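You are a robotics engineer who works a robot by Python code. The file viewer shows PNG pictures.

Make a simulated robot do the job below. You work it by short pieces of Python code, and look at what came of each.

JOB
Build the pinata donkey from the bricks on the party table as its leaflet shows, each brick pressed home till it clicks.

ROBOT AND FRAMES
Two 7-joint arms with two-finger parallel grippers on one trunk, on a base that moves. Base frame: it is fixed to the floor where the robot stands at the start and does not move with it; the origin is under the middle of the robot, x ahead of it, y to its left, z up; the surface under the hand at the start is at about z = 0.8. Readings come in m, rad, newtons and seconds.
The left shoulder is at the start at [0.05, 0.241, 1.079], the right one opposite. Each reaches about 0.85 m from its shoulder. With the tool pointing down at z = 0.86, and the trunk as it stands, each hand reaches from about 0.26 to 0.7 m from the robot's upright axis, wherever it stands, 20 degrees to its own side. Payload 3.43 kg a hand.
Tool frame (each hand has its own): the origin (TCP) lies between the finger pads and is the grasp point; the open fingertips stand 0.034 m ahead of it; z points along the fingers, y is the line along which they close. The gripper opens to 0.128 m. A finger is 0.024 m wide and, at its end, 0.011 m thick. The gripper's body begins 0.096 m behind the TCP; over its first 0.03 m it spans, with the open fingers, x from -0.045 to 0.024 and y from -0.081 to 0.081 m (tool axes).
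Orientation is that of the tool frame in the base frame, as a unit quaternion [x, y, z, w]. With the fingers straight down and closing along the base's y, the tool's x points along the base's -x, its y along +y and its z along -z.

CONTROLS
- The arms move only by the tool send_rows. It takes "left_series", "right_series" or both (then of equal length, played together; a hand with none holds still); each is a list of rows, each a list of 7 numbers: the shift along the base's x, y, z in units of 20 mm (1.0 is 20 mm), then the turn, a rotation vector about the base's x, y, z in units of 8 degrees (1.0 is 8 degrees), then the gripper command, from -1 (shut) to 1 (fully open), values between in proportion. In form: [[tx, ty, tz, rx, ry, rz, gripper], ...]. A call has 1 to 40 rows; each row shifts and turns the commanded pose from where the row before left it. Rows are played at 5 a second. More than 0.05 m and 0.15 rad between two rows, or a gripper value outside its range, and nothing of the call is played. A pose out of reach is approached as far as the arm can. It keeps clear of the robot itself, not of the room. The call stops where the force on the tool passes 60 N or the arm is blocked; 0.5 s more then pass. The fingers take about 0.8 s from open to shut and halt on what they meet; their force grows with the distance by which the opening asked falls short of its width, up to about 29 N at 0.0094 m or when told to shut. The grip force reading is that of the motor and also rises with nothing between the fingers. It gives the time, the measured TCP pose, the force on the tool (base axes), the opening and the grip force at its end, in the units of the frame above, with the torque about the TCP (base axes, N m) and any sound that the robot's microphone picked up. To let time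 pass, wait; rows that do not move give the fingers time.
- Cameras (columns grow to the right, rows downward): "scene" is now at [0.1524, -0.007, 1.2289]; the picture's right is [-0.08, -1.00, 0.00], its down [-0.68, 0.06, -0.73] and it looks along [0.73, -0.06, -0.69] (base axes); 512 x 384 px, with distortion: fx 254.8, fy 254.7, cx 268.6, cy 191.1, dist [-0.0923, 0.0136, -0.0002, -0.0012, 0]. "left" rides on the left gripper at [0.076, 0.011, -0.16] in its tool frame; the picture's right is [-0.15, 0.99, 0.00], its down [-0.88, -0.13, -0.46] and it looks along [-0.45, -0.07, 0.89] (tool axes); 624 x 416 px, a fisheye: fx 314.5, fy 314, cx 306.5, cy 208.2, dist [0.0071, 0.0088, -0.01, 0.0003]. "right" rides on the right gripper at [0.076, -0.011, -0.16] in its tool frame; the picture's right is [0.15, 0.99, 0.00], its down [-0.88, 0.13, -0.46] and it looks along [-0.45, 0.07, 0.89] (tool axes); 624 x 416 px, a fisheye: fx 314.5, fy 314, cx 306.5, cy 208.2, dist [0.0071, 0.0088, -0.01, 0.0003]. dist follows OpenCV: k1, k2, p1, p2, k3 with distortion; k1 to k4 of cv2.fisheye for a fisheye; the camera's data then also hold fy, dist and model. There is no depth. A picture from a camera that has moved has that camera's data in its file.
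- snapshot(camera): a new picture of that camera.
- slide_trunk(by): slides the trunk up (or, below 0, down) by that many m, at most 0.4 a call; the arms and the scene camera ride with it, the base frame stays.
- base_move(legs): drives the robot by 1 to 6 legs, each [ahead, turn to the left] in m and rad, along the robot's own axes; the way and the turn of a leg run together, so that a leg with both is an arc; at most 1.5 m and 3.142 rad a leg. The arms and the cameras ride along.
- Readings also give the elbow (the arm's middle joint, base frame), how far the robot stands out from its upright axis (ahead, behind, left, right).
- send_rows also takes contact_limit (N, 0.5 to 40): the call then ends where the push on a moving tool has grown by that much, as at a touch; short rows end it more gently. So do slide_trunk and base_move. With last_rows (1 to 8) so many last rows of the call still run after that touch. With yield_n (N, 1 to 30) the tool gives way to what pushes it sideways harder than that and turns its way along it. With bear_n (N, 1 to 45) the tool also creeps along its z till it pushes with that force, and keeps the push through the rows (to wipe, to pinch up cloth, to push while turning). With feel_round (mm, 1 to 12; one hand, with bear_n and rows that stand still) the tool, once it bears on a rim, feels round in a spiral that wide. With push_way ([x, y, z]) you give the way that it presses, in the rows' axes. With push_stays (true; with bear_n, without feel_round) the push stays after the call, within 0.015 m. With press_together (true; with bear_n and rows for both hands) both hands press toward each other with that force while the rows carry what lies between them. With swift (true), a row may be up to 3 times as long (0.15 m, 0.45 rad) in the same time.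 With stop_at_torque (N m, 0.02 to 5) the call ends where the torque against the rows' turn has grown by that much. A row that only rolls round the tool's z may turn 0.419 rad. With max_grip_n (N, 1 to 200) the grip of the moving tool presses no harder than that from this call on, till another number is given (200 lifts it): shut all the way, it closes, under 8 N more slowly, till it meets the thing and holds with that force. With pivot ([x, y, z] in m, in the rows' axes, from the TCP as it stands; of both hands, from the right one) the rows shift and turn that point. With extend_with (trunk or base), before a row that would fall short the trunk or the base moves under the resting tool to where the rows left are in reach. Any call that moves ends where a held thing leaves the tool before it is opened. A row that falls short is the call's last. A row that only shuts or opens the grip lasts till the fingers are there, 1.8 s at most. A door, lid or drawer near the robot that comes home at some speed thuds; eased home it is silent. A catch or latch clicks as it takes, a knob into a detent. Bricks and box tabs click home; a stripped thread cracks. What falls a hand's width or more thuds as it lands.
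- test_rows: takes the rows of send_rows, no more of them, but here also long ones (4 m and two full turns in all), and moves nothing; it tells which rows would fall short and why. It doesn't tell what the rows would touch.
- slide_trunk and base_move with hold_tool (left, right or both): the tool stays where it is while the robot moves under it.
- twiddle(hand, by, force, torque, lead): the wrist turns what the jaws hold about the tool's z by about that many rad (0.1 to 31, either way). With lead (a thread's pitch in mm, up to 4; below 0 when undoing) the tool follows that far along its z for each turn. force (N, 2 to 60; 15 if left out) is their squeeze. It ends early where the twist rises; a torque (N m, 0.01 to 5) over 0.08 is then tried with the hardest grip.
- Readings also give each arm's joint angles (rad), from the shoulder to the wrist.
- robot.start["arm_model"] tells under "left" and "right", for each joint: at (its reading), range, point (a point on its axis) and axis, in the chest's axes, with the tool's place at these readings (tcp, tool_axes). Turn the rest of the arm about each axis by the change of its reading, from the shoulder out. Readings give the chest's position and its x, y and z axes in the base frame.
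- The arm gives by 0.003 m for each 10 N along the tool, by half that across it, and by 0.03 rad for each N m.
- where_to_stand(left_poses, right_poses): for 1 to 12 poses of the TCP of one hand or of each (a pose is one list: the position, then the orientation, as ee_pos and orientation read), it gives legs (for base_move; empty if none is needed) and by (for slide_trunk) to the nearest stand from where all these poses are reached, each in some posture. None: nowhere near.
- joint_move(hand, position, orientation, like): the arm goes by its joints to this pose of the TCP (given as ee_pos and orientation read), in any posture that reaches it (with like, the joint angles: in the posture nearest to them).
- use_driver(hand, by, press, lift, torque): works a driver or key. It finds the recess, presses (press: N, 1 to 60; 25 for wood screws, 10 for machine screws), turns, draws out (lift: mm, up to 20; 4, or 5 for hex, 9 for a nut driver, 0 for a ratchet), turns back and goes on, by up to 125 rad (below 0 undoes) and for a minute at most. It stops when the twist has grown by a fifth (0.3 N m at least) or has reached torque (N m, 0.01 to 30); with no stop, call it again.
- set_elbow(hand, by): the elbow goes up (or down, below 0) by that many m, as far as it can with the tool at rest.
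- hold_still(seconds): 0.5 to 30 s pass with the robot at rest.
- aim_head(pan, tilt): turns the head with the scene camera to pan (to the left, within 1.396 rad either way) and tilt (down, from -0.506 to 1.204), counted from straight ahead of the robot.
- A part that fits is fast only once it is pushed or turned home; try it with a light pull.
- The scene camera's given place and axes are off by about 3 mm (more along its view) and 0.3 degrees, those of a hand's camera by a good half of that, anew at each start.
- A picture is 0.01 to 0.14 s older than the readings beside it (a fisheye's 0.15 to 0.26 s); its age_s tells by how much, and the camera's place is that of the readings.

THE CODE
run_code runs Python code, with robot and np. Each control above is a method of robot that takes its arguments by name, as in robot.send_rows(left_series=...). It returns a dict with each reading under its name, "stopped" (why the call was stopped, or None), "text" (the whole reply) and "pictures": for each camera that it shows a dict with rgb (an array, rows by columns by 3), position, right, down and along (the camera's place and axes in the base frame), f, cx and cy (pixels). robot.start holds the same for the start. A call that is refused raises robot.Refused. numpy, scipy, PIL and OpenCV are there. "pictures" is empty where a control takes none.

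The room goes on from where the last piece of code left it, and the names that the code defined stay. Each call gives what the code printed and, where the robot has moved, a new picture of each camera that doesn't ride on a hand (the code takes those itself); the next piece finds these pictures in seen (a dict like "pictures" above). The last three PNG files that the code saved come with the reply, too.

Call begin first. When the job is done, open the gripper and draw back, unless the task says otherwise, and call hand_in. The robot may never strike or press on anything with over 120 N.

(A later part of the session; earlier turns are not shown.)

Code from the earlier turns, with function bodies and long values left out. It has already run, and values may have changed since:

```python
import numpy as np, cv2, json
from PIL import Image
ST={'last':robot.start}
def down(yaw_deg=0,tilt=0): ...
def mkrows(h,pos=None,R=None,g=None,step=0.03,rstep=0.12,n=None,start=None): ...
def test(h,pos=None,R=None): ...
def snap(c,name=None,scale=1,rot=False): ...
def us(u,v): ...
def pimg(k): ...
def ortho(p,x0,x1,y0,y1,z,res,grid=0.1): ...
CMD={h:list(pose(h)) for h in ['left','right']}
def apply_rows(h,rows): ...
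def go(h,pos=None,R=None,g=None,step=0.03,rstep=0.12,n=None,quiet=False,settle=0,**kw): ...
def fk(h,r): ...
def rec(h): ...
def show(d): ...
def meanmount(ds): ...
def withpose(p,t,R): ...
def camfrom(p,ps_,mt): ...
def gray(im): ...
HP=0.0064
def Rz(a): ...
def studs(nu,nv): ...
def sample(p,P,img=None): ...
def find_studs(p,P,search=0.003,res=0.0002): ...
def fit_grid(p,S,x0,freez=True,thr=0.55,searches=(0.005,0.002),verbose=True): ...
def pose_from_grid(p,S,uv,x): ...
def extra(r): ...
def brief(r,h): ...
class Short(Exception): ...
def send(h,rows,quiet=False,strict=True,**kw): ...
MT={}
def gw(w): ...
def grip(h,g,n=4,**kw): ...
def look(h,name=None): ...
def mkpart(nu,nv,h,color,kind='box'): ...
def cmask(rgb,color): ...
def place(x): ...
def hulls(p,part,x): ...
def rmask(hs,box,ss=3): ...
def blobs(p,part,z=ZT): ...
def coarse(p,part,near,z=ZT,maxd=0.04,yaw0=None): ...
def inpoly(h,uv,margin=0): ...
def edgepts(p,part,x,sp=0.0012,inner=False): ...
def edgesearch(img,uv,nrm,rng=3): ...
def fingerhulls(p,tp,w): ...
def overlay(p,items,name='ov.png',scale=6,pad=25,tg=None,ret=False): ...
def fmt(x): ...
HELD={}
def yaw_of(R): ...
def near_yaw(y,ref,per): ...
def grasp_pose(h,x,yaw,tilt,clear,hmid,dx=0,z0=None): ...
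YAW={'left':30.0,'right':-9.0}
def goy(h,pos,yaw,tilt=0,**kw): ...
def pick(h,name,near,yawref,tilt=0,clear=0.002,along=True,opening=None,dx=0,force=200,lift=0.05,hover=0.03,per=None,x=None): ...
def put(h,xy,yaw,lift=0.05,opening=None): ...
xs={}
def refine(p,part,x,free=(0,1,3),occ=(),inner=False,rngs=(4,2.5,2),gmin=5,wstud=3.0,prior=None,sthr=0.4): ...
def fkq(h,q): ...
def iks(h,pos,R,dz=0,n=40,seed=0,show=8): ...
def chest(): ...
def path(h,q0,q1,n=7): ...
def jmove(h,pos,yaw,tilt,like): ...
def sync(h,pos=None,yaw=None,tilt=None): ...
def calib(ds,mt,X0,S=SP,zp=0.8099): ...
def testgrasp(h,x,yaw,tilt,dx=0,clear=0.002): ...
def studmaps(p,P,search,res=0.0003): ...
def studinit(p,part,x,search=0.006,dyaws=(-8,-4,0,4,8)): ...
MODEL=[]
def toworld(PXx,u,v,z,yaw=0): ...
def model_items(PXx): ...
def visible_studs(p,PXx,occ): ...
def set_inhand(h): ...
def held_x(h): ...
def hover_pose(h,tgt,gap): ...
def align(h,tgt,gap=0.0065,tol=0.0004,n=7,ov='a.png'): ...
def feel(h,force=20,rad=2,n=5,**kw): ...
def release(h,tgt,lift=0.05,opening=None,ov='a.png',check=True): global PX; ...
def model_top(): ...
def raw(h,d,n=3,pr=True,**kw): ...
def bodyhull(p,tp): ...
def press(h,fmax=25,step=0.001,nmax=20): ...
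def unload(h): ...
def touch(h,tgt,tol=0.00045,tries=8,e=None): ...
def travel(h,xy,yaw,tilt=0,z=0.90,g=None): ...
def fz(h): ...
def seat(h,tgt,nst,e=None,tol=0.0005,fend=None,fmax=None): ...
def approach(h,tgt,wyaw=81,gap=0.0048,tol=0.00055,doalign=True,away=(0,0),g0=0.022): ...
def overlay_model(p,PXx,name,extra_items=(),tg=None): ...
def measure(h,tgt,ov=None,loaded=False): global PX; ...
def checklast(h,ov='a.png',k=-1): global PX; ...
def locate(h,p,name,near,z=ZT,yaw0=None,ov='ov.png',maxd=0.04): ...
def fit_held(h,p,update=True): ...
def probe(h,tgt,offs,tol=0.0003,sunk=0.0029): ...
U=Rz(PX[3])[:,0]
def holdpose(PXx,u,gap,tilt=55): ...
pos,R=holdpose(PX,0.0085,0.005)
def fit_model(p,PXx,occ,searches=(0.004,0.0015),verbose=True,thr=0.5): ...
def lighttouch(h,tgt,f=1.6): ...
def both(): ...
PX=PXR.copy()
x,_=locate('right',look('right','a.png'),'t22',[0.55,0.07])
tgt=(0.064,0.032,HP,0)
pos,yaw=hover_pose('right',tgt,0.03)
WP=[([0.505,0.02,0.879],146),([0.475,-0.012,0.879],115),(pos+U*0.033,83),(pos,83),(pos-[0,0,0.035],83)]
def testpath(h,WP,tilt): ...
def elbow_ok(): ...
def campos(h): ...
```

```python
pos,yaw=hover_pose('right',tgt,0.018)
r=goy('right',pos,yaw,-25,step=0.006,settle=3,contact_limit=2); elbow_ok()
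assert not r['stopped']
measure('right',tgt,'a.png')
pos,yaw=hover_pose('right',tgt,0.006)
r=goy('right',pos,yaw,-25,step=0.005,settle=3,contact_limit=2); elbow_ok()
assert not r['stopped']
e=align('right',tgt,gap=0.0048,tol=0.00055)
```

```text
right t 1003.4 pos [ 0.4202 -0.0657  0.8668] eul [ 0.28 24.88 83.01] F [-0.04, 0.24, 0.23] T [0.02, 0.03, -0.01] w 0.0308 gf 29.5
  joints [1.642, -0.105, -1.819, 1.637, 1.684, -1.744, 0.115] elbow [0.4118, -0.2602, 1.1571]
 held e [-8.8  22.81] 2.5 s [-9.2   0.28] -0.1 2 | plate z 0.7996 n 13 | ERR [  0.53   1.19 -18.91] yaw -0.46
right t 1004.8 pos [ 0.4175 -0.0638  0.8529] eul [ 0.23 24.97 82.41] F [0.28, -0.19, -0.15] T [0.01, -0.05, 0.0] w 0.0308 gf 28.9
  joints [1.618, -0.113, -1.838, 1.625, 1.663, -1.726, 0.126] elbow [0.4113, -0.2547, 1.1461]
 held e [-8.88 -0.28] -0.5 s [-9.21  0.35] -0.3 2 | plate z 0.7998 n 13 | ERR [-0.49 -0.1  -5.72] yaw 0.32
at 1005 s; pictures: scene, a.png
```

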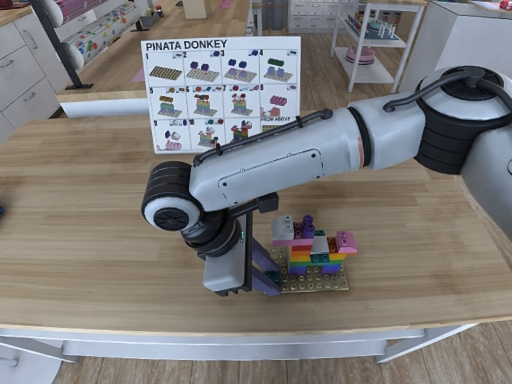

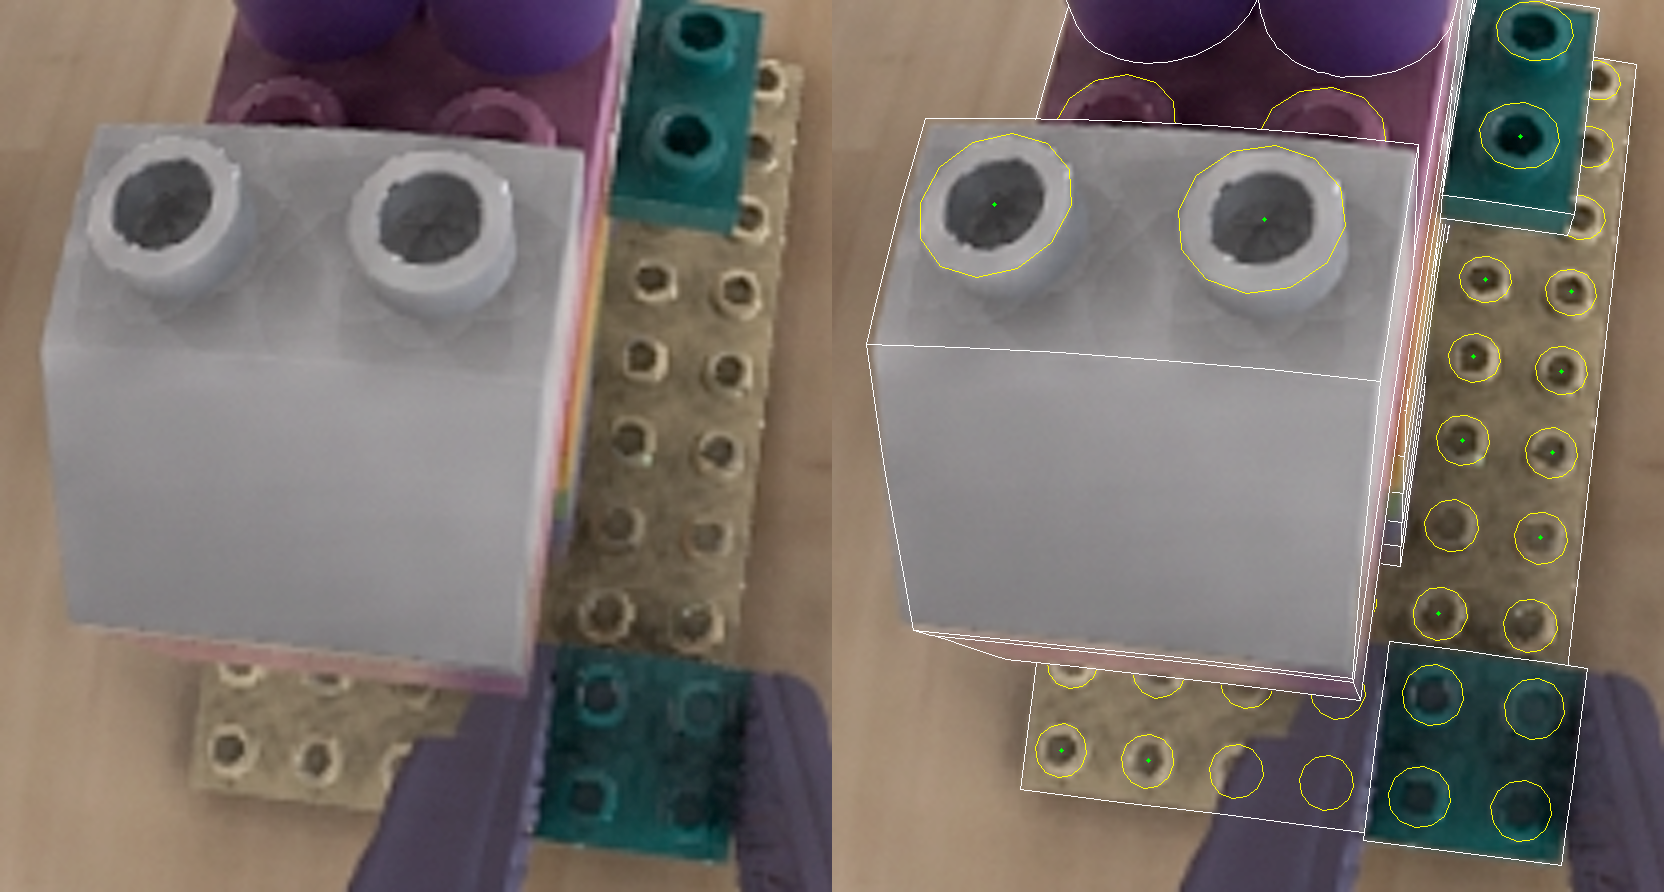

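```python
H=HELD['right']; H['dyaw']=H['dyaw0']-np.radians(0.15); H['frozen']=True
ok=seat('right',tgt,4)
elbow_ok()
```

```text
plate z 0.7998 n 13 | ERR [-0.5  -0.1  -5.73] yaw 0.59
  z 0.8511 cmd 0.8493 F [0.11, 0.46, 2.65] T [-0.02, 0.02, 0.04] []
 plate z 0.8005 n 14 | ERR [ 0.1   0.18 -3.43] yaw 0.49
  z 0.8508 cmd 0.8483 F [-0.24, -0.07, 5.26] T [-0.02, 0.02, 0.03] []
  z 0.8508 cmd 0.8473 F [-0.24, 0.0, 5.41] T [-0.02, 0.0, 0.05] []
  z 0.8506 cmd 0.8463 F [-0.87, -0.36, 7.59] T [-0.05, 0.02, 0.01] []
  z 0.8492 cmd 0.8453 F [-1.02, -0.03, 10.02] T [-0.09, 0.01, 0.04] []
  z 0.8492 cmd 0.8443 F [-0.71, -0.83, 9.9] T [-0.08, 0.03, 0.03] []
  z 0.8484 cmd 0.8433 F [-0.24, -0.5, 9.83] T [-0.11, 0.02, 0.04] []
  z 0.8470 cmd 0.8423 F [-1.01, -0.86, 9.88] T [-0.14, 0.03, 0.06] ['heard: click']
  z 0.8468 cmd 0.8413 F [-1.03, -0.91, 11.96] T [-0.1, 0.01, 0.02] []
  z 0.8468 cmd 0.8403 F [-0.93, -0.99, 15.0] T [-0.1, 0.03, 0.06] []
 plate z 0.7998 n 14 | ERR [ 0.13  0.16 -0.  ] yaw 0.50
  z 0.8469 cmd 0.8455 F [-0.33, 0.3, 2.06] T [-0.09, -0.01, -0.01] []
CLICK
  joints [1.606, -0.117, -1.848, 1.618, 1.653, -1.723, 0.126] elbow [0.4131, -0.2557, 1.1426]
at 1013 s; pictures: scene, a.png
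```

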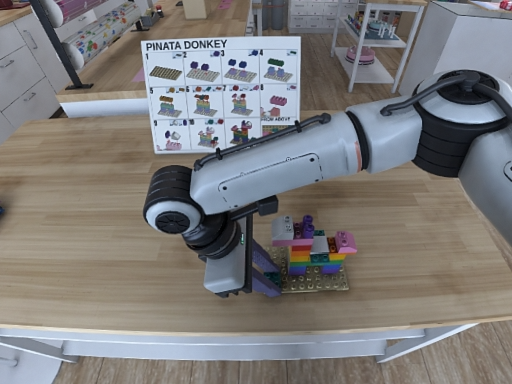

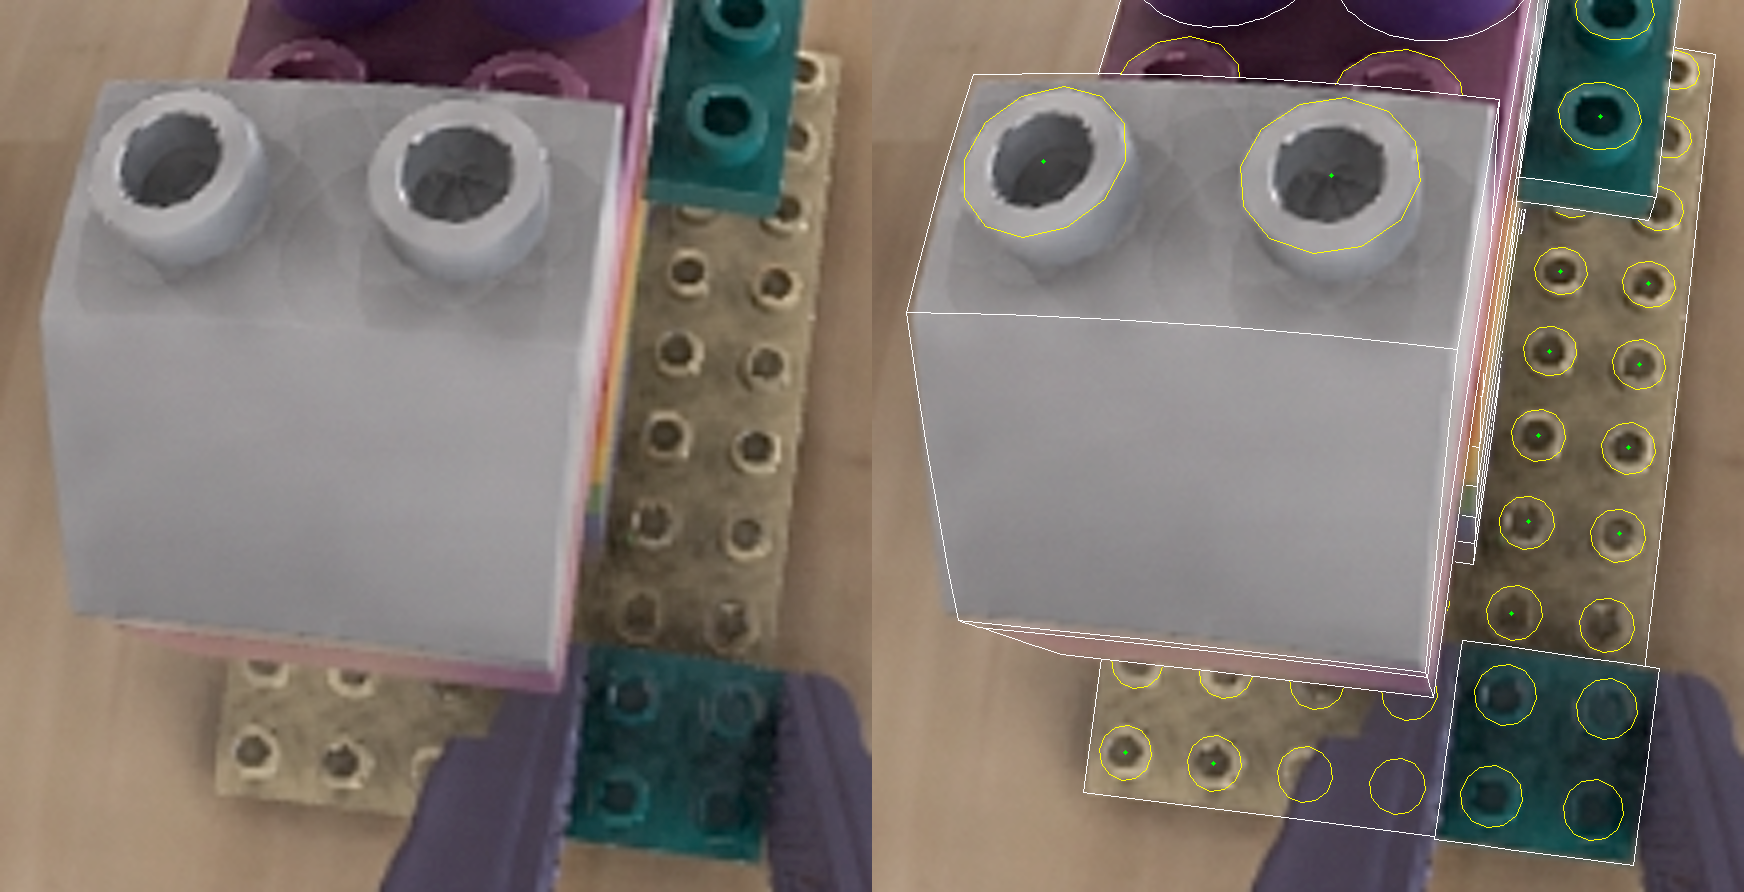

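```python
def release_low(h,tgt):
    H=HELD[h]
    raw(h,np.array([0,0,0.0008]),n=1,pr=False)
    send(h,[[0,0,0,0,0,0,gw(0.044)]]*3,quiet=True,strict=False)
    go(h,CMD[h][0]+[0,0,0.025]+U*0.008,step=0.006,quiet=True)
    go(h,CMD[h][0]+[0,0,0.01]+U*0.024,step=0.008,quiet=True,settle=3)
    MODEL.append((H['name'],)+tuple(tgt)); del HELD[h]
    checklast(h,'b.png')
release_low('right',tgt)
z=0.885
WP=[([0.50,-0.035,z],95),([0.58,-0.05,z],120),([0.6455,-0.059,z],120),([0.6455,-0.059,0.84],120)]
okp=testpath('right',WP,-25)
if okp:
    for P_,y in WP[:3]:
        goy('right',P_,y,-25,step=0.015,rstep=0.08,settle=3,quiet=True); elbow_ok()
    grip('right',gw(0.08),n=2,quiet=True); sync('right')
    x,_=locate('right',look('right'),'red',xs['red1'])
```

```text
plate [0.4393 -0.1412 0.7992] yaw 82.30 rp -0.32 0.18 n 23 res 0.29
 stud offsets u,v mm [[-0.2, -0.0], [0.1, -0.1], [0.2, 0.1], [0.0, 0.1]]
16 every row is in reach
  joints [1.669, -0.237, -1.806, 1.295, 1.604, -1.77, -0.319] elbow [0.4069, -0.2177, 1.1649]
  joints [1.691, -0.195, -1.857, 1.22, 1.457, -1.613, -0.857] elbow [0.4074, -0.2287, 1.1657]
  joints [1.632, -0.295, -1.861, 0.836, 1.422, -1.571, -1.126] elbow [0.4086, -0.1982, 1.1464]
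red iou 0.91 stud 0.76 | [0.6510 -0.0694 0.8000] yaw 30.02 n 96 res 0.19 bias -0.43 studs 4 [-0.14 -0.56]
at 1024 s; pictures: scene, b.png, ov.png
```

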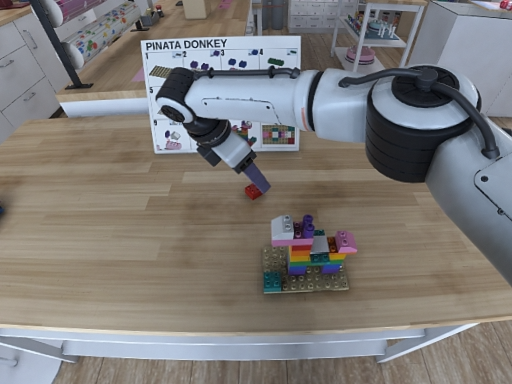

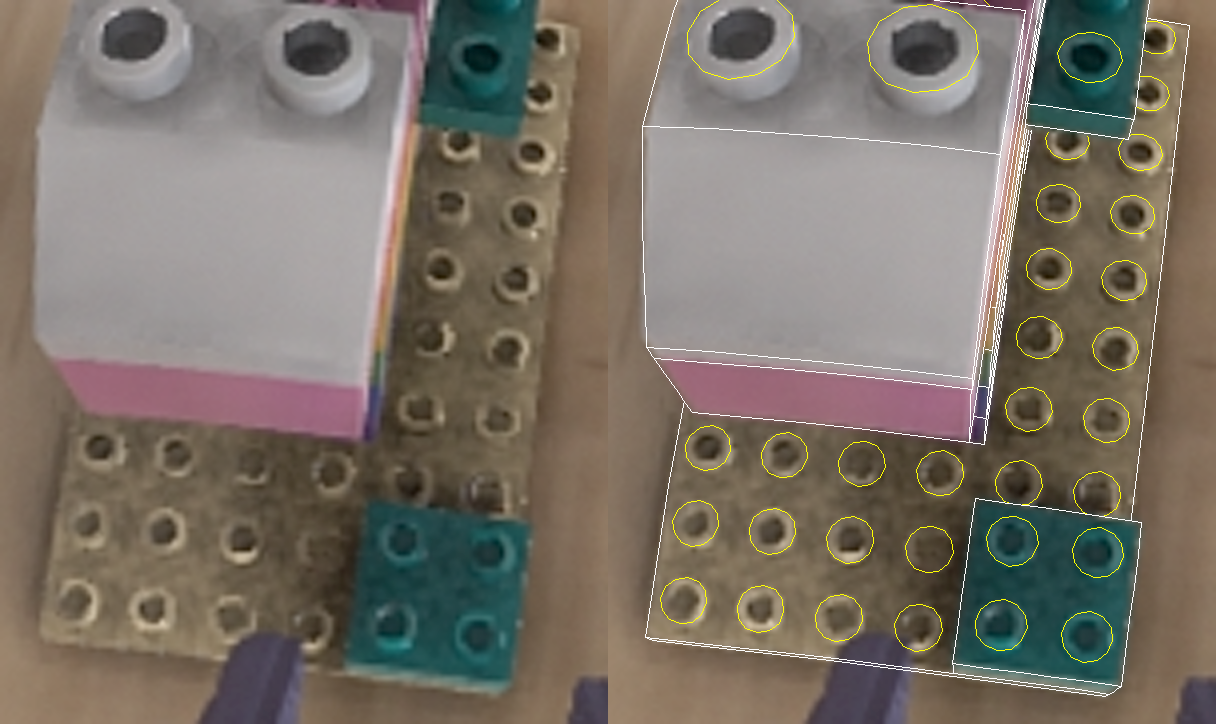

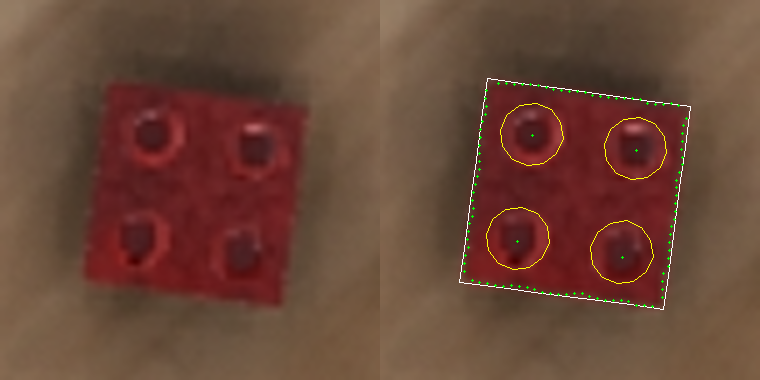

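```python
pick('right','red',x,120,tilt=-25,x=x,clear=0.0052,dx=-0.005,lift=0.04)
elbow_ok()
set_inhand('right'); HELD['right']['wyaw']=83
tgt=(0.064,-0.032,HP,0)
pos,yaw=hover_pose('right',tgt,0.03); print(pos,yaw)
WP=[([0.56,-0.05,0.879],100),(pos+U*0.033,yaw),(pos,yaw),(pos-[0,0,0.035],yaw)]
if testpath('right',WP,-25):
    for P_,y in WP[:2]:
        goy('right',P_,y,-25,step=0.012,rstep=0.08,settle=3,quiet=True); elbow_ok()
    measure('right',tgt,'a.png')
```

```text
red iou 0.91 stud 0.83 | [0.6517 -0.0705 0.8000] yaw 30.63 n 96 res 0.14 bias -0.37 studs 4 [-0.17 -0.31]
right t 1029.1 pos [ 0.647  -0.0618  0.8417] eul [ -0.1   24.82 120.44] F [0.08, -0.11, -0.02] T [0.01, -0.01, 0.01] w 0.0304 gf 29.1
right t 1030.4 pos [ 0.6473 -0.0624  0.8808] eul [ -0.1   24.82 120.44] F [0.13, 0.15, 0.17] T [-0.01, -0.02, 0.0] w 0.0304 gf 28.8
  joints [1.614, -0.272, -1.836, 0.859, 1.391, -1.573, -1.119] elbow [0.406, -0.204, 1.144]
[ 0.4808 -0.0729  0.8766] 82.29924380685748
13 every row is in reach
  joints [1.621, -0.25, -1.81, 1.093, 1.496, -1.742, -0.585] elbow [0.4101, -0.2129, 1.15]
  joints [1.599, -0.211, -1.761, 1.292, 1.606, -1.822, -0.103] elbow [0.4111, -0.227, 1.1428]
 held e [-10.07   6.26] 0.2 s [-10.32   0.59] -2.1 2 | plate z 0.8001 n 26 | ERR [-34.77  -0.52 -29.42] yaw 1.13
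at 1035 s; pictures: scene, ov.png, a.png
```

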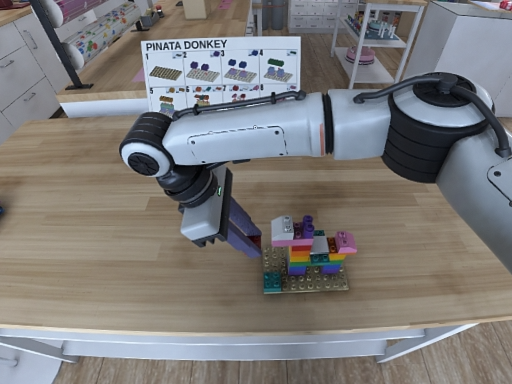

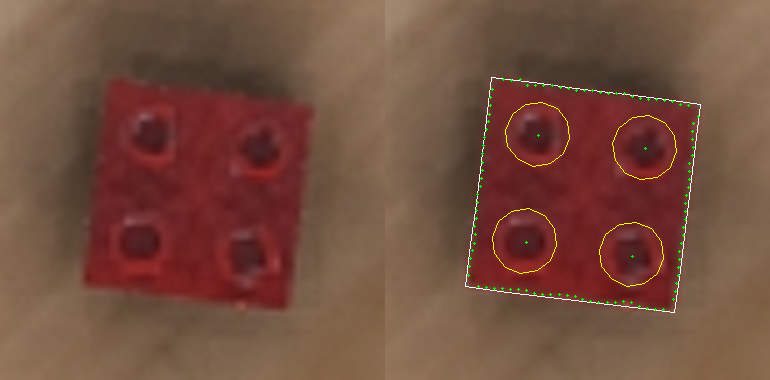

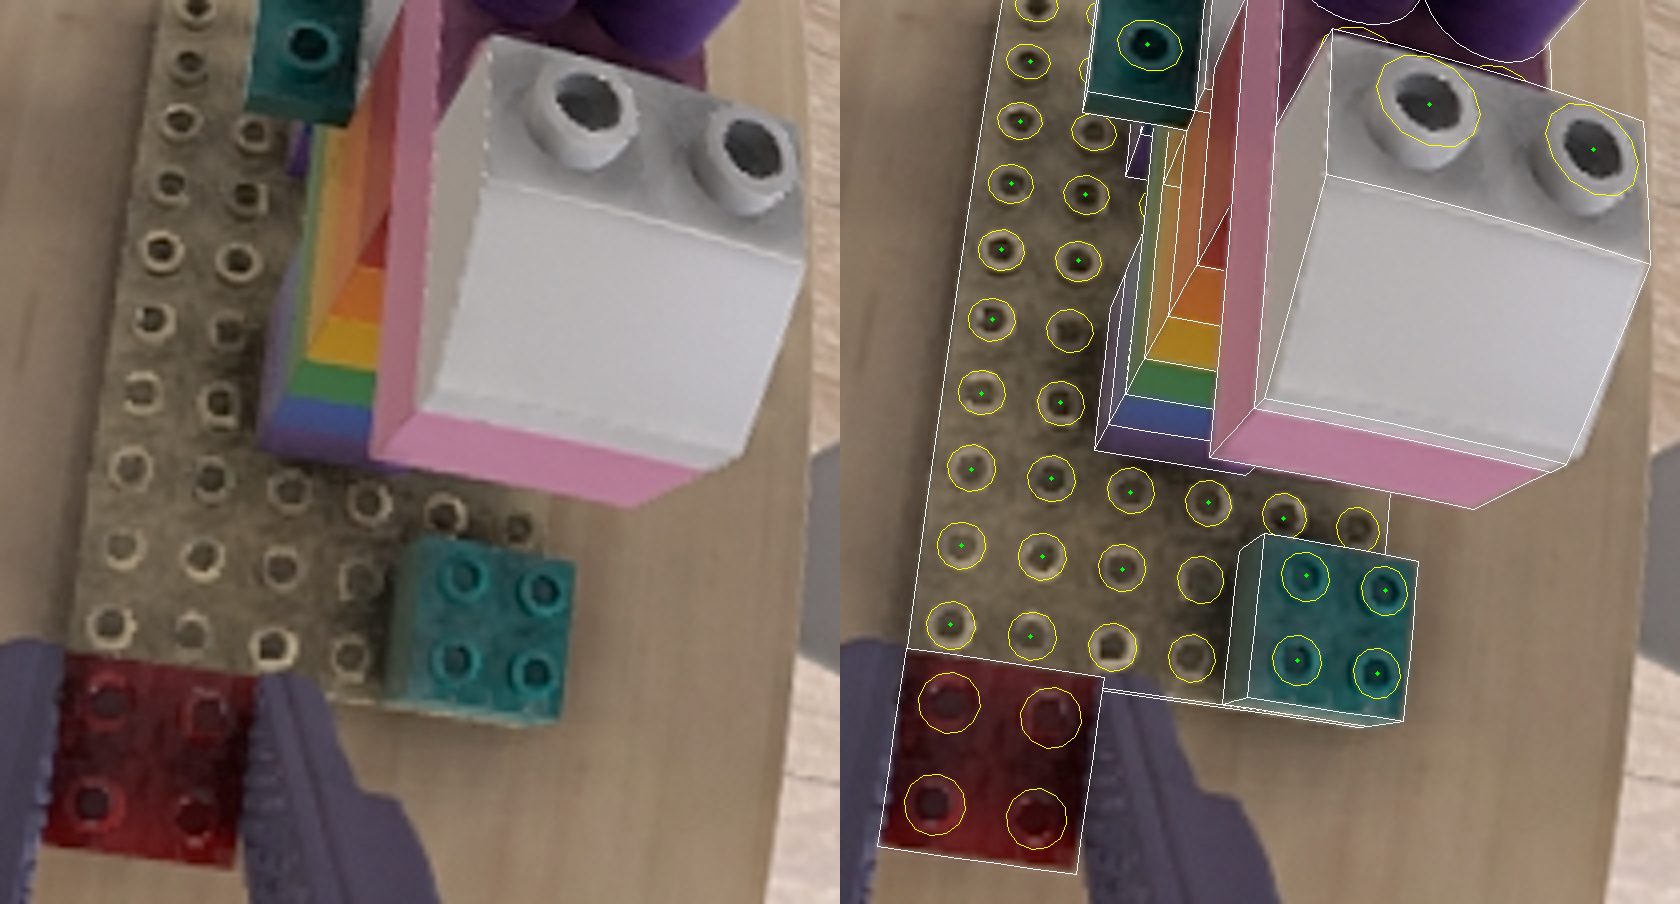

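```python
H=HELD['right']; H['c'][1]=0.00035; H['dyaw']=H['dyaw0']+np.radians(0.15); H['frozen']=True
pos,yaw=hover_pose('right',tgt,0.018)
r=goy('right',pos,yaw,-25,step=0.006,settle=3,contact_limit=2); elbow_ok()
assert not r['stopped']
measure('right',tgt,'a.png')
pos,yaw=hover_pose('right',tgt,0.006)
r=goy('right',pos,yaw,-25,step=0.005,settle=3,contact_limit=2); elbow_ok()
assert not r['stopped']
e=align('right',tgt,gap=0.0048,tol=0.00055)
ok=seat('right',tgt,4)
```

```text
right t 1037.0 pos [ 0.4806 -0.0743  0.8654] eul [ 0.01 24.8  82.86] F [0.62, 0.2, 0.07] T [-0.03, 0.0, -0.01] w 0.0304 gf 28.8
  joints [1.593, -0.103, -1.791, 1.426, 1.588, -1.785, -0.084] elbow [0.4144, -0.2576, 1.1432]
 plate z 0.8002 n 19 | ERR [ -0.62  -1.54 -17.98] yaw -0.25
right t 1038.4 pos [ 0.4821 -0.0739  0.8531] eul [-0.12 24.95 82.33] F [-0.16, -0.07, -0.03] T [-0.03, -0.03, -0.02] w 0.0304 gf 28.9
  joints [1.571, -0.106, -1.808, 1.412, 1.571, -1.77, -0.082] elbow [0.4135, -0.2598, 1.1359]
 plate z 0.8003 n 20 | ERR [ 0.61  0.14 -5.87] yaw 0.39
 plate z 0.8006 n 19 | ERR [ 0.64 -0.02 -4.45] yaw 0.22
 plate z 0.8006 n 18 | ERR [-0.44 -0.04 -4.45] yaw 0.23
 plate z 0.8006 n 18 | ERR [-0.44 -0.05 -4.45] yaw 0.23
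  z 0.8503 cmd 0.8502 F [0.3, -0.36, 2.03] T [-0.03, 0.02, 0.02] []
 plate z 0.7996 n 17 | ERR [-0.05 -0.14 -3.58] yaw 0.14
  z 0.8500 cmd 0.8492 F [-0.47, 0.15, 4.6] T [-0.07, -0.01, 0.04] []
  z 0.8500 cmd 0.8482 F [-0.31, -0.16, 5.19] T [-0.06, 0.0, 0.01] []
  z 0.8504 cmd 0.8472 F [-0.01, -0.14, 7.38] T [-0.05, 0.04, 0.06] []
  z 0.8500 cmd 0.8462 F [-0.05, -0.51, 8.97] T [-0.07, 0.02, 0.07] []
  z 0.8479 cmd 0.8452 F [0.28, -0.13, 8.09] T [-0.08, 0.02, 0.06] []
  z 0.8468 cmd 0.8442 F [-0.16, -0.63, 8.71] T [-0.09, 0.03, 0.02] ['heard: click']
  z 0.8468 cmd 0.8432 F [-0.8, -1.1, 11.88] T [-0.09, 0.03, 0.06] []
  z 0.8468 cmd 0.8422 F [0.07, -0.76, 12.48] T [-0.1, 0.0, 0.03] []
  z 0.8468 cmd 0.8412 F [-0.71, -0.97, 14.97] T [-0.07, 0.04, 0.05] []
 plate z 0.7996 n 17 | ERR [-0.01 -0.14 -0.17] yaw 0.15
  z 0.8468 cmd 0.8464 F [0.44, 0.22, 4.99] T [-0.1, 0.0, -0.01] []
CLICK
at 1048 s; pictures: scene
```

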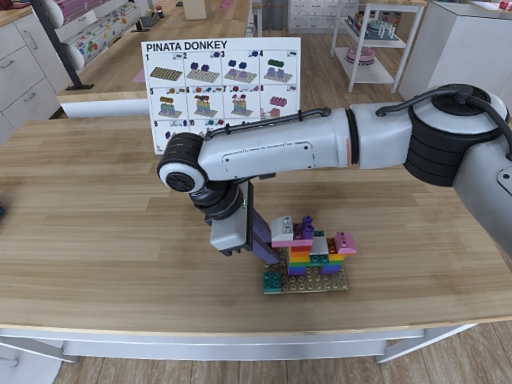

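```python
release_low('right',tgt)
goy('right',[0.56,-0.04,0.90],83,-25,step=0.015,quiet=True); elbow_ok()
goy('right',[0.56,-0.04,1.06],83,-10,quiet=True,g=1)
goy('right',[0.447,-0.10,1.07],83,-10,quiet=True,settle=3); elbow_ok()
p=checklast('right','a.png')
goy('right',[0.46,-0.36,1.07],83,0,quiet=True)
R=down(40,45); P_=np.array([0.375,-0.235,0.935]); test('right',P_,R)
```

```text
plate [0.4413 -0.1422 0.7999] yaw 82.79 rp -0.01 0.28 n 27 res 0.31
 stud offsets u,v mm [[0.0, 0.5], [0.2, 0.2], [0.2, -0.1], [0.0, -0.2]]
  >> ["right hand out of reach, approached as far as the arm can: row 6 (row 6: the arm would meet the robot's body; short by 0.01 m and 0.0 rad)"]
  resync 8.8 mm 0.3 deg
right t 1054.2 pos [ 0.5514 -0.0409  0.8985] eul [ 0.06 25.06 82.78] F [-0.4, -0.4, -0.1] T [0.01, 0.02, -0.02] w 0.0446 gf 0.1
Traceback (most recent call last):
  File "code112", line 3, in <module>
    goy('right',[0.56,-0.04,0.90],83,-25,step=0.015,quiet=True); elbow_ok()
    ~~~^^^^^^^^^^^^^^^^^^^^^^^^^^^^^^^^^^^^^^^^^^^^^^^^^^^^^^^^
  File "code29", line 19, in goy
    try: r=go(h,p0+(pos-p0)*k/n,down(y0+(yaw-y0)*k/n,tilt),**kk)
           ~~^^^^^^^^^^^^^^^^^^^^^^^^^^^^^^^^^^^^^^^^^^^^^^^^^^^
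  File "code15", line 21, in go
    return send(h,rows,quiet=quiet,**kw)
  File "code19", line 22, in send
    brief(r,h); raise Short()
                ^^^^^^^^^^^^^
Short
at 1054 s; pictures: scene, b.png
```

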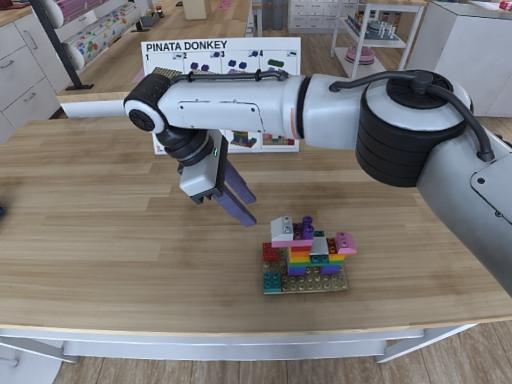

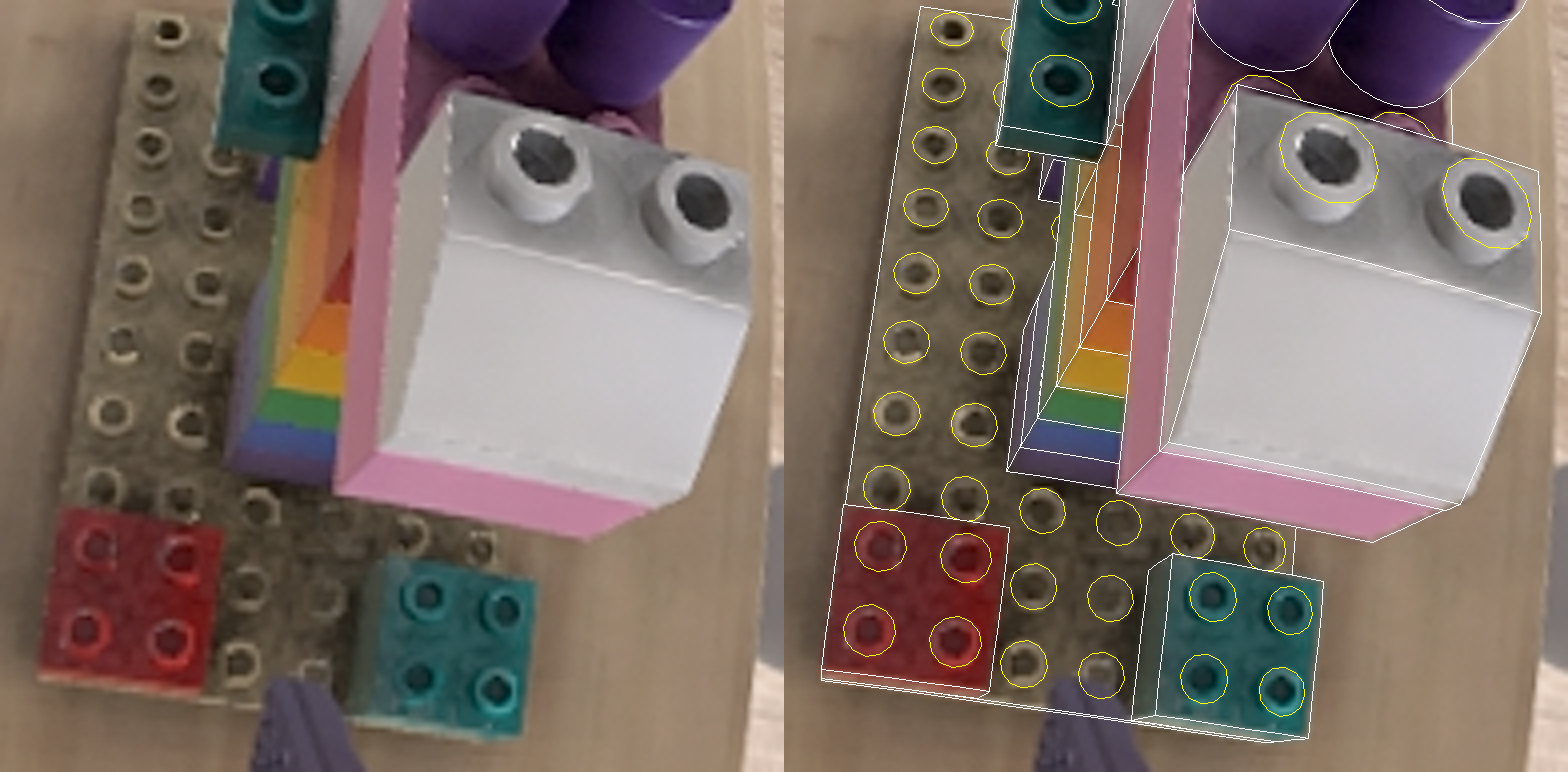

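```python
WP=[([0.555,-0.035,0.96],83)]
test('right',[0.555,-0.035,1.05],down(83,-10))
goy('right',[0.555,-0.035,1.05],83,-10,quiet=True,step=0.02); elbow_ok()
goy('right',[0.447,-0.10,1.06],83,-10,quiet=True,settle=3,g=1); elbow_ok()
p=checklast('right','a.png')
goy('right',[0.46,-0.38,1.06],83,0,quiet=True)
for yaw,tilt,P_ in [(45,45,[0.375,-0.245,0.93]),(120,45,[0.51,-0.25,0.90])]: test('right',P_,down(yaw,tilt))
```

```text
every row is in reach
  joints [1.915, -0.14, -1.583, 1.063, 1.826, -1.838, -0.403] elbow [0.3926, -0.2427, 1.2393]
  joints [2.019, 0.201, -1.564, 1.703, 2.002, -1.78, -0.101] elbow [0.3676, -0.3449, 1.2731]
 plate [0.4414 -0.1429 0.8003] yaw 82.51 rp -0.00 0.08 n 12 res 0.32
 stud offsets u,v mm [[-0.4, 0.0], [-0.4, 0.1], [-0.4, -0.6]]
right hand would fall short: row 6, 7 (row 6: joint 4 at its end (1 is at the shoulder); short by 0.008 m and 0.035 rad; the last pose is in reach with the trunk moved by -0.2 m; with extend_with the robot looks for a place from which the rows are in reach)
every row is in reach
at 1060 s; pictures: scene, a.png
```

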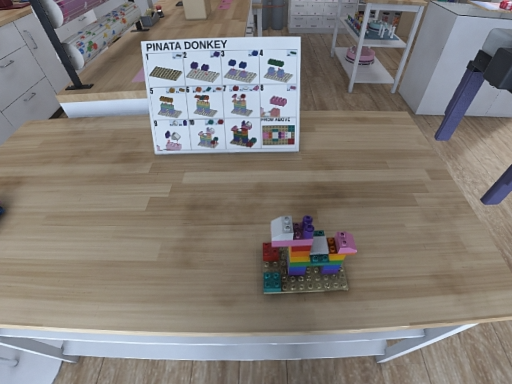

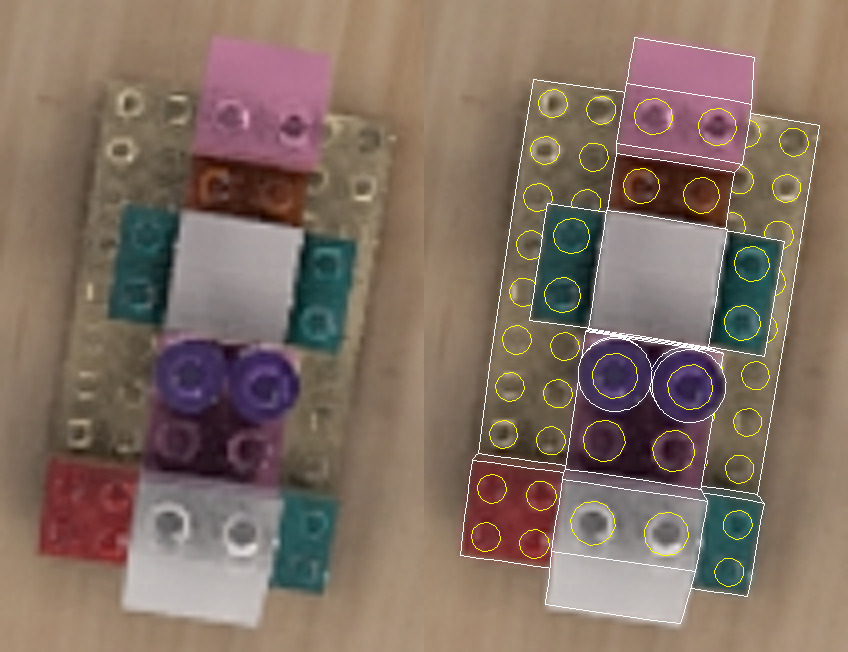

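```python
top=ortho(p,PX[0]-0.07,PX[0]+0.07,PX[1]-0.11,PX[1]+0.11,0.90,0.00032,0)
P1=np.array([0.545,-0.30,1.0]); P2=np.array([0.535,-0.255,0.905])
okp=testpath('right',[(P1,125),(P2,125)],48)
if okp:
    goy('right',P1,125,48,quiet=True)
    r=goy('right',P2,125,48,step=0.015,settle=3,contact_limit=3)
    q=look('right'); overlay_model(q,PX,'b.png')
    Image.open('b.png').rotate(180).save('b.png')
    goy('right',P1,125,48,quiet=True)
ref=pimg((2,3))
t=np.rot90(top,2); t=cv2.resize(t,None,fx=ref.shape[0]/t.shape[0],fy=ref.shape[0]/t.shape[0])
Image.fromarray(np.hstack([ref,t[:ref.shape[0]]])).save('a.png')
```

```text
16 every row is in reach
right t 1067.8 pos [ 0.5337 -0.2544  0.9039] eul [  0.19 -47.92 125.04] F [-0.08, 0.08, -0.04] T [0.0, 0.0, 0.05] w 0.128 gf 0.1
at 1069 s; pictures: scene, b.png, a.png
```

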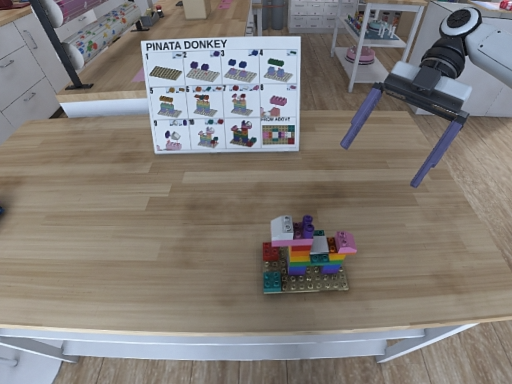

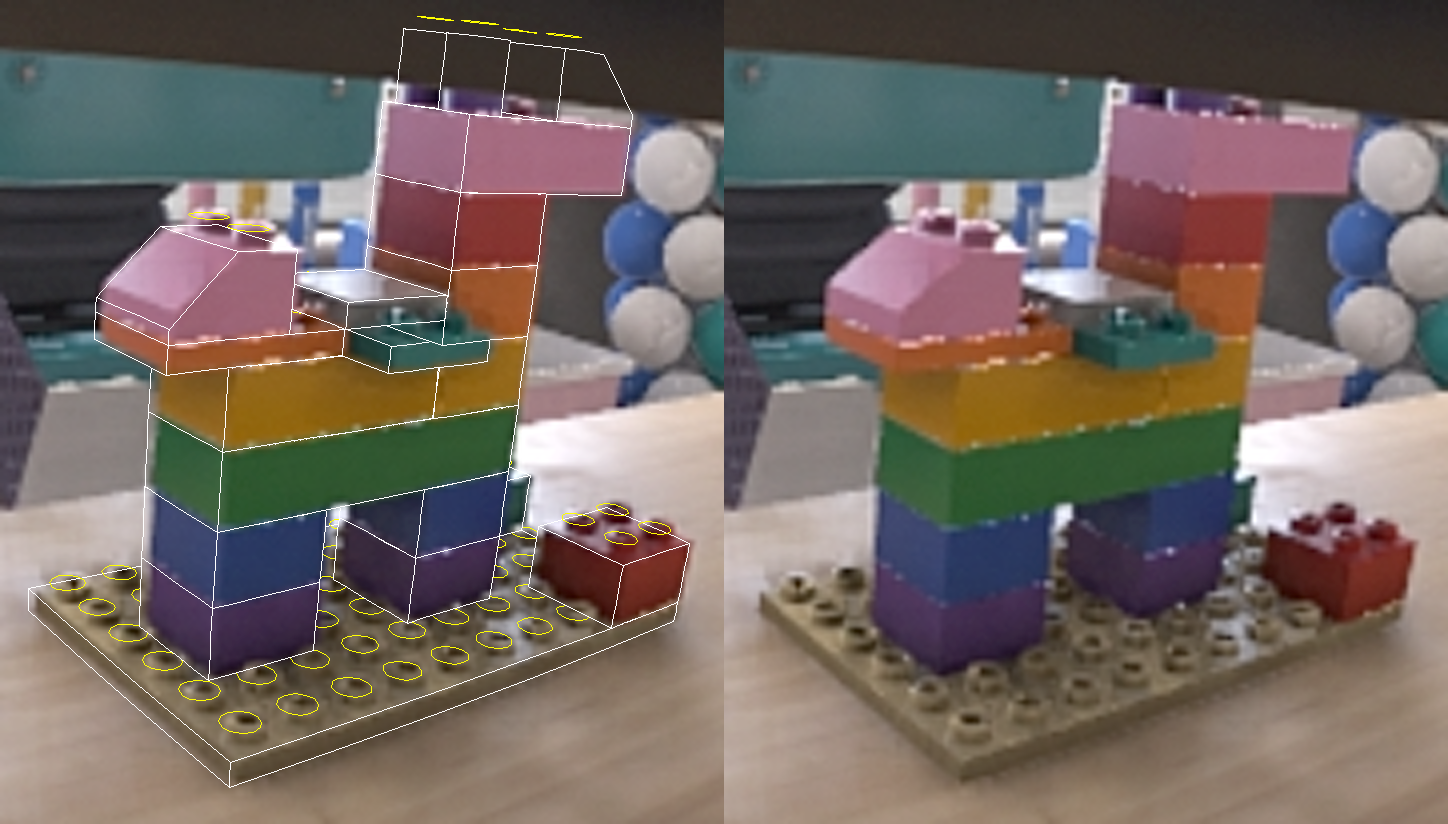

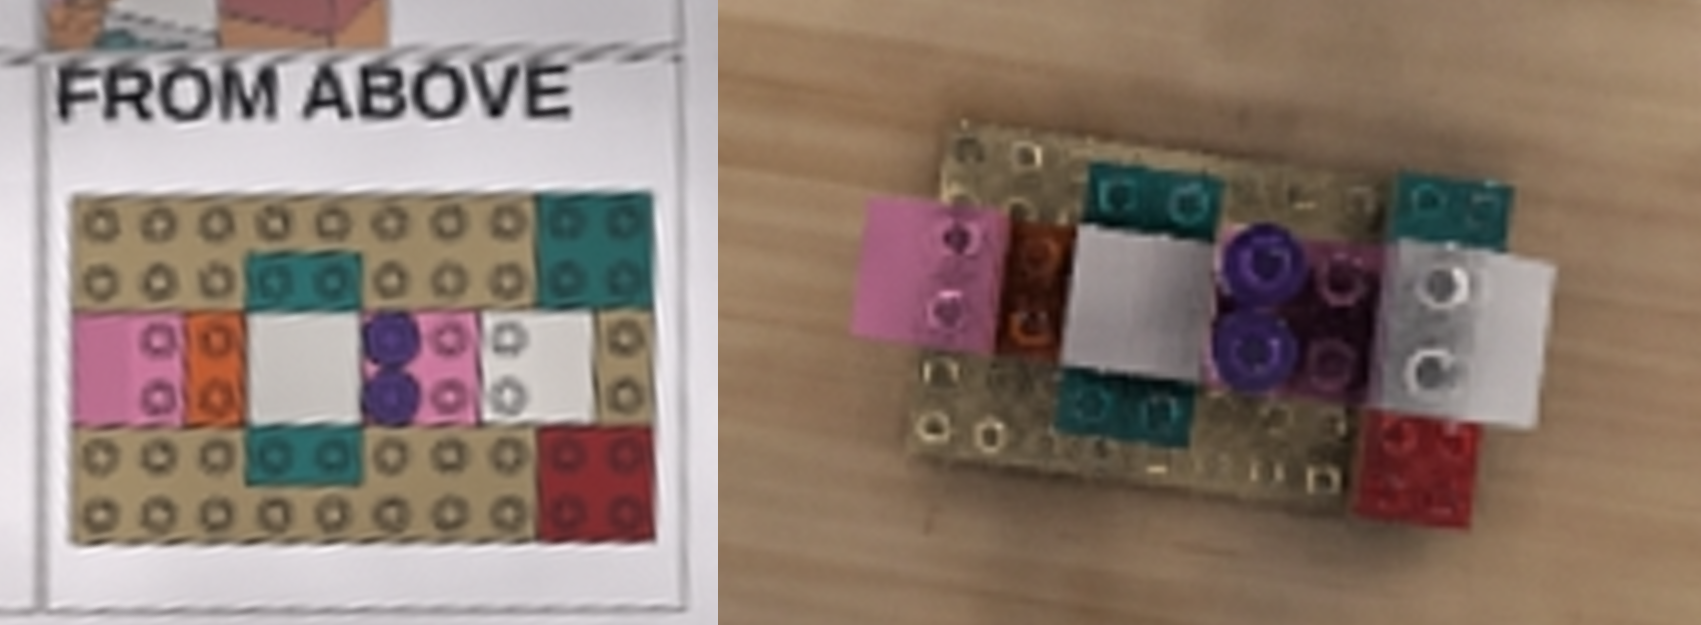

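```python
try:
    r = grip('left',1.0)
    print(r['text'][:600] if isinstance(r,dict) and 'text' in r else r)
except Exception as e:
    print('grip err', e)
try:
    r = goy('right',[0.50,-0.42,1.05],100,15)
    print(r['text'][:900] if isinstance(r,dict) and 'text' in r else r)
except Exception as e:
    print('goy err', e)
snap('scene','a.png',2)
```

```text
left t 1070.5 pos [0.4998 0.4188 1.0287] eul [ -0.16   0.04 -60.26] F [0.33, 0.14, -0.2] T [0.04, -0.03, 0.01] w 0.1275 gf 0.0
clock: 1070.5
left_ee_pos: [0.4998, 0.4188, 1.0287]
left_orientation: [0.502, 0.865, -0.001, -0.001]
left_force: [0.0, -0.4, -0.8]
left_mean force: [0.33, 0.14, -0.2]
left_wrist_torque: [0.04, -0.03, 0.01]
left_width: 0.1275
left_finger_force: 0.0
left_joint angles: [1.754, 1.581, -1.339, 1.841, 1.689, -1.972, -0.606]
left_elbow: [0.243, 0.5176, 1.1467]
right_ee_pos: [0.5433, -0.2985, 0.999]
right_orientation: [0.811, -0.421, -0.361, -0.186]
right_force: [0.3, -0.4, 0.3]
right_mean force: [-0.26, -0.09, -0.06]
right_wrist_torque: [-0.01, 0.02, 0.02]
right_width: 0.128
right_finger_force: 0.1
r
right t 1072.2 pos [ 0.4975 -0.4193  1.0489] eul [ -0.11 -15.08 100.08] F [-0.5, -0.5, 0.0] T [0.02, -0.01, 0.01] w 0.128 gf 0.1
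clock: 1072.2
left_ee_pos: [0.4999, 0.4189, 1.0285]
left_orientation: [0.502, 0.865, -0.001, -0.001]
left_force: [-0.1, -0.3, -0.1]
left_wrist_torque: [-0.02, 0.01, -0.01]
left_width: 0.1275
left_finger_force: 0.0
left_joint angles: [1.749, 1.587, -1.344, 1.847, 1.686, -1.96, -0.607]
left_elbow: [0.2415, 0.5198, 1.1498]
right_ee_pos: [0.4975, -0.4193, 1.0489]
right_orientation: [0.76, -0.637, -0.1, -0.085]
right_force: [-0.5, -0.5, 0.0]
right_wrist_torque: [0.02, -0.01, 0.01]
right_width: 0.128
right_finger_force: 0.1
right_joint angles: [1.826, 1.037, -1.508, 1.457, 1.944, -1.826, -1.391]
right_elbow: [0.2279, -0.5403, 1.186]
right joints allow a turn about the tool's z of: [4.538, -1.571]
trunk travel left (down, up): [-0.31, 0.091]
robot x, y, heading: [0.0882, -0.0128, -0.159]
stands out: [0.557, 0.28, 0.606, 0.557]
chest position: [0.0914, -0.0138, 1.1419]
chest axes: [[0.9873, -0.1
at 1072 s; pictures: scene, a.png
```

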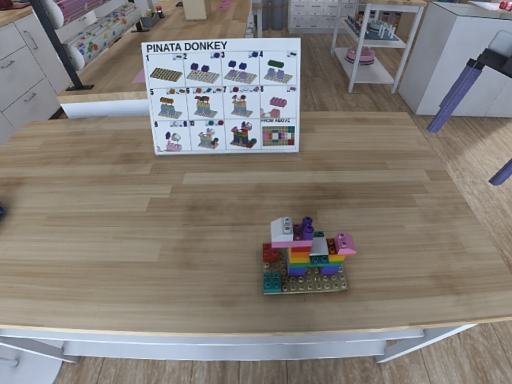

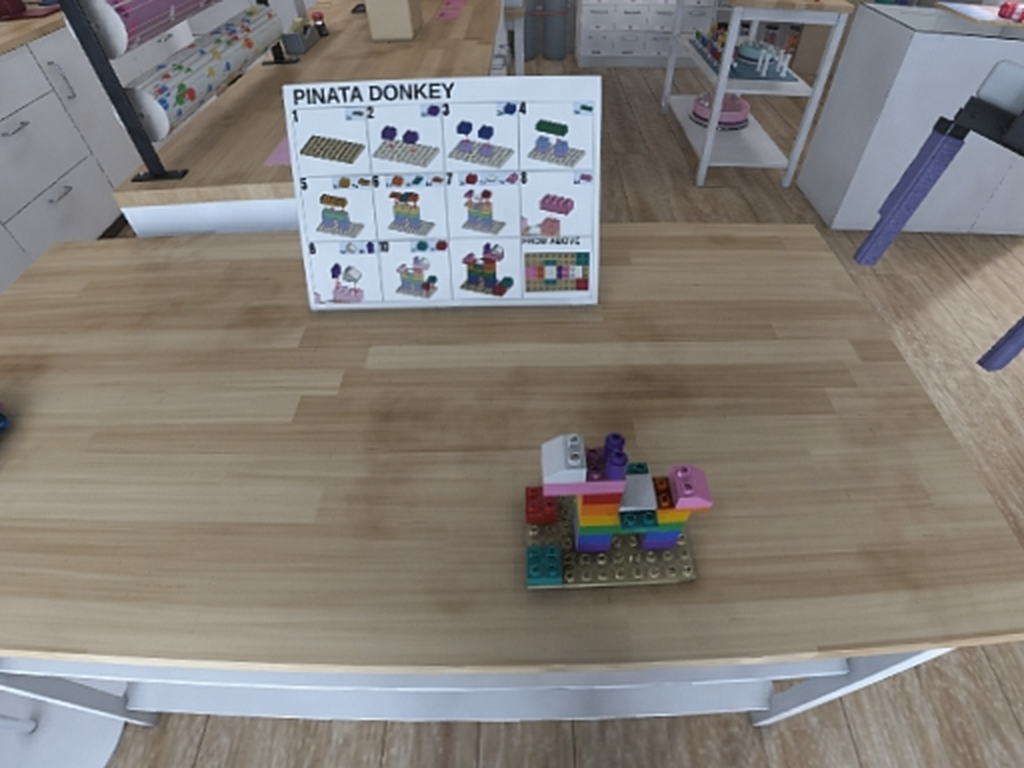

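```python
r = robot.aim_head(pan=0.65, tilt=0.8)
snap('scene','b.png',2)
```

```text
at 1074 s; pictures: scene, b.png
```

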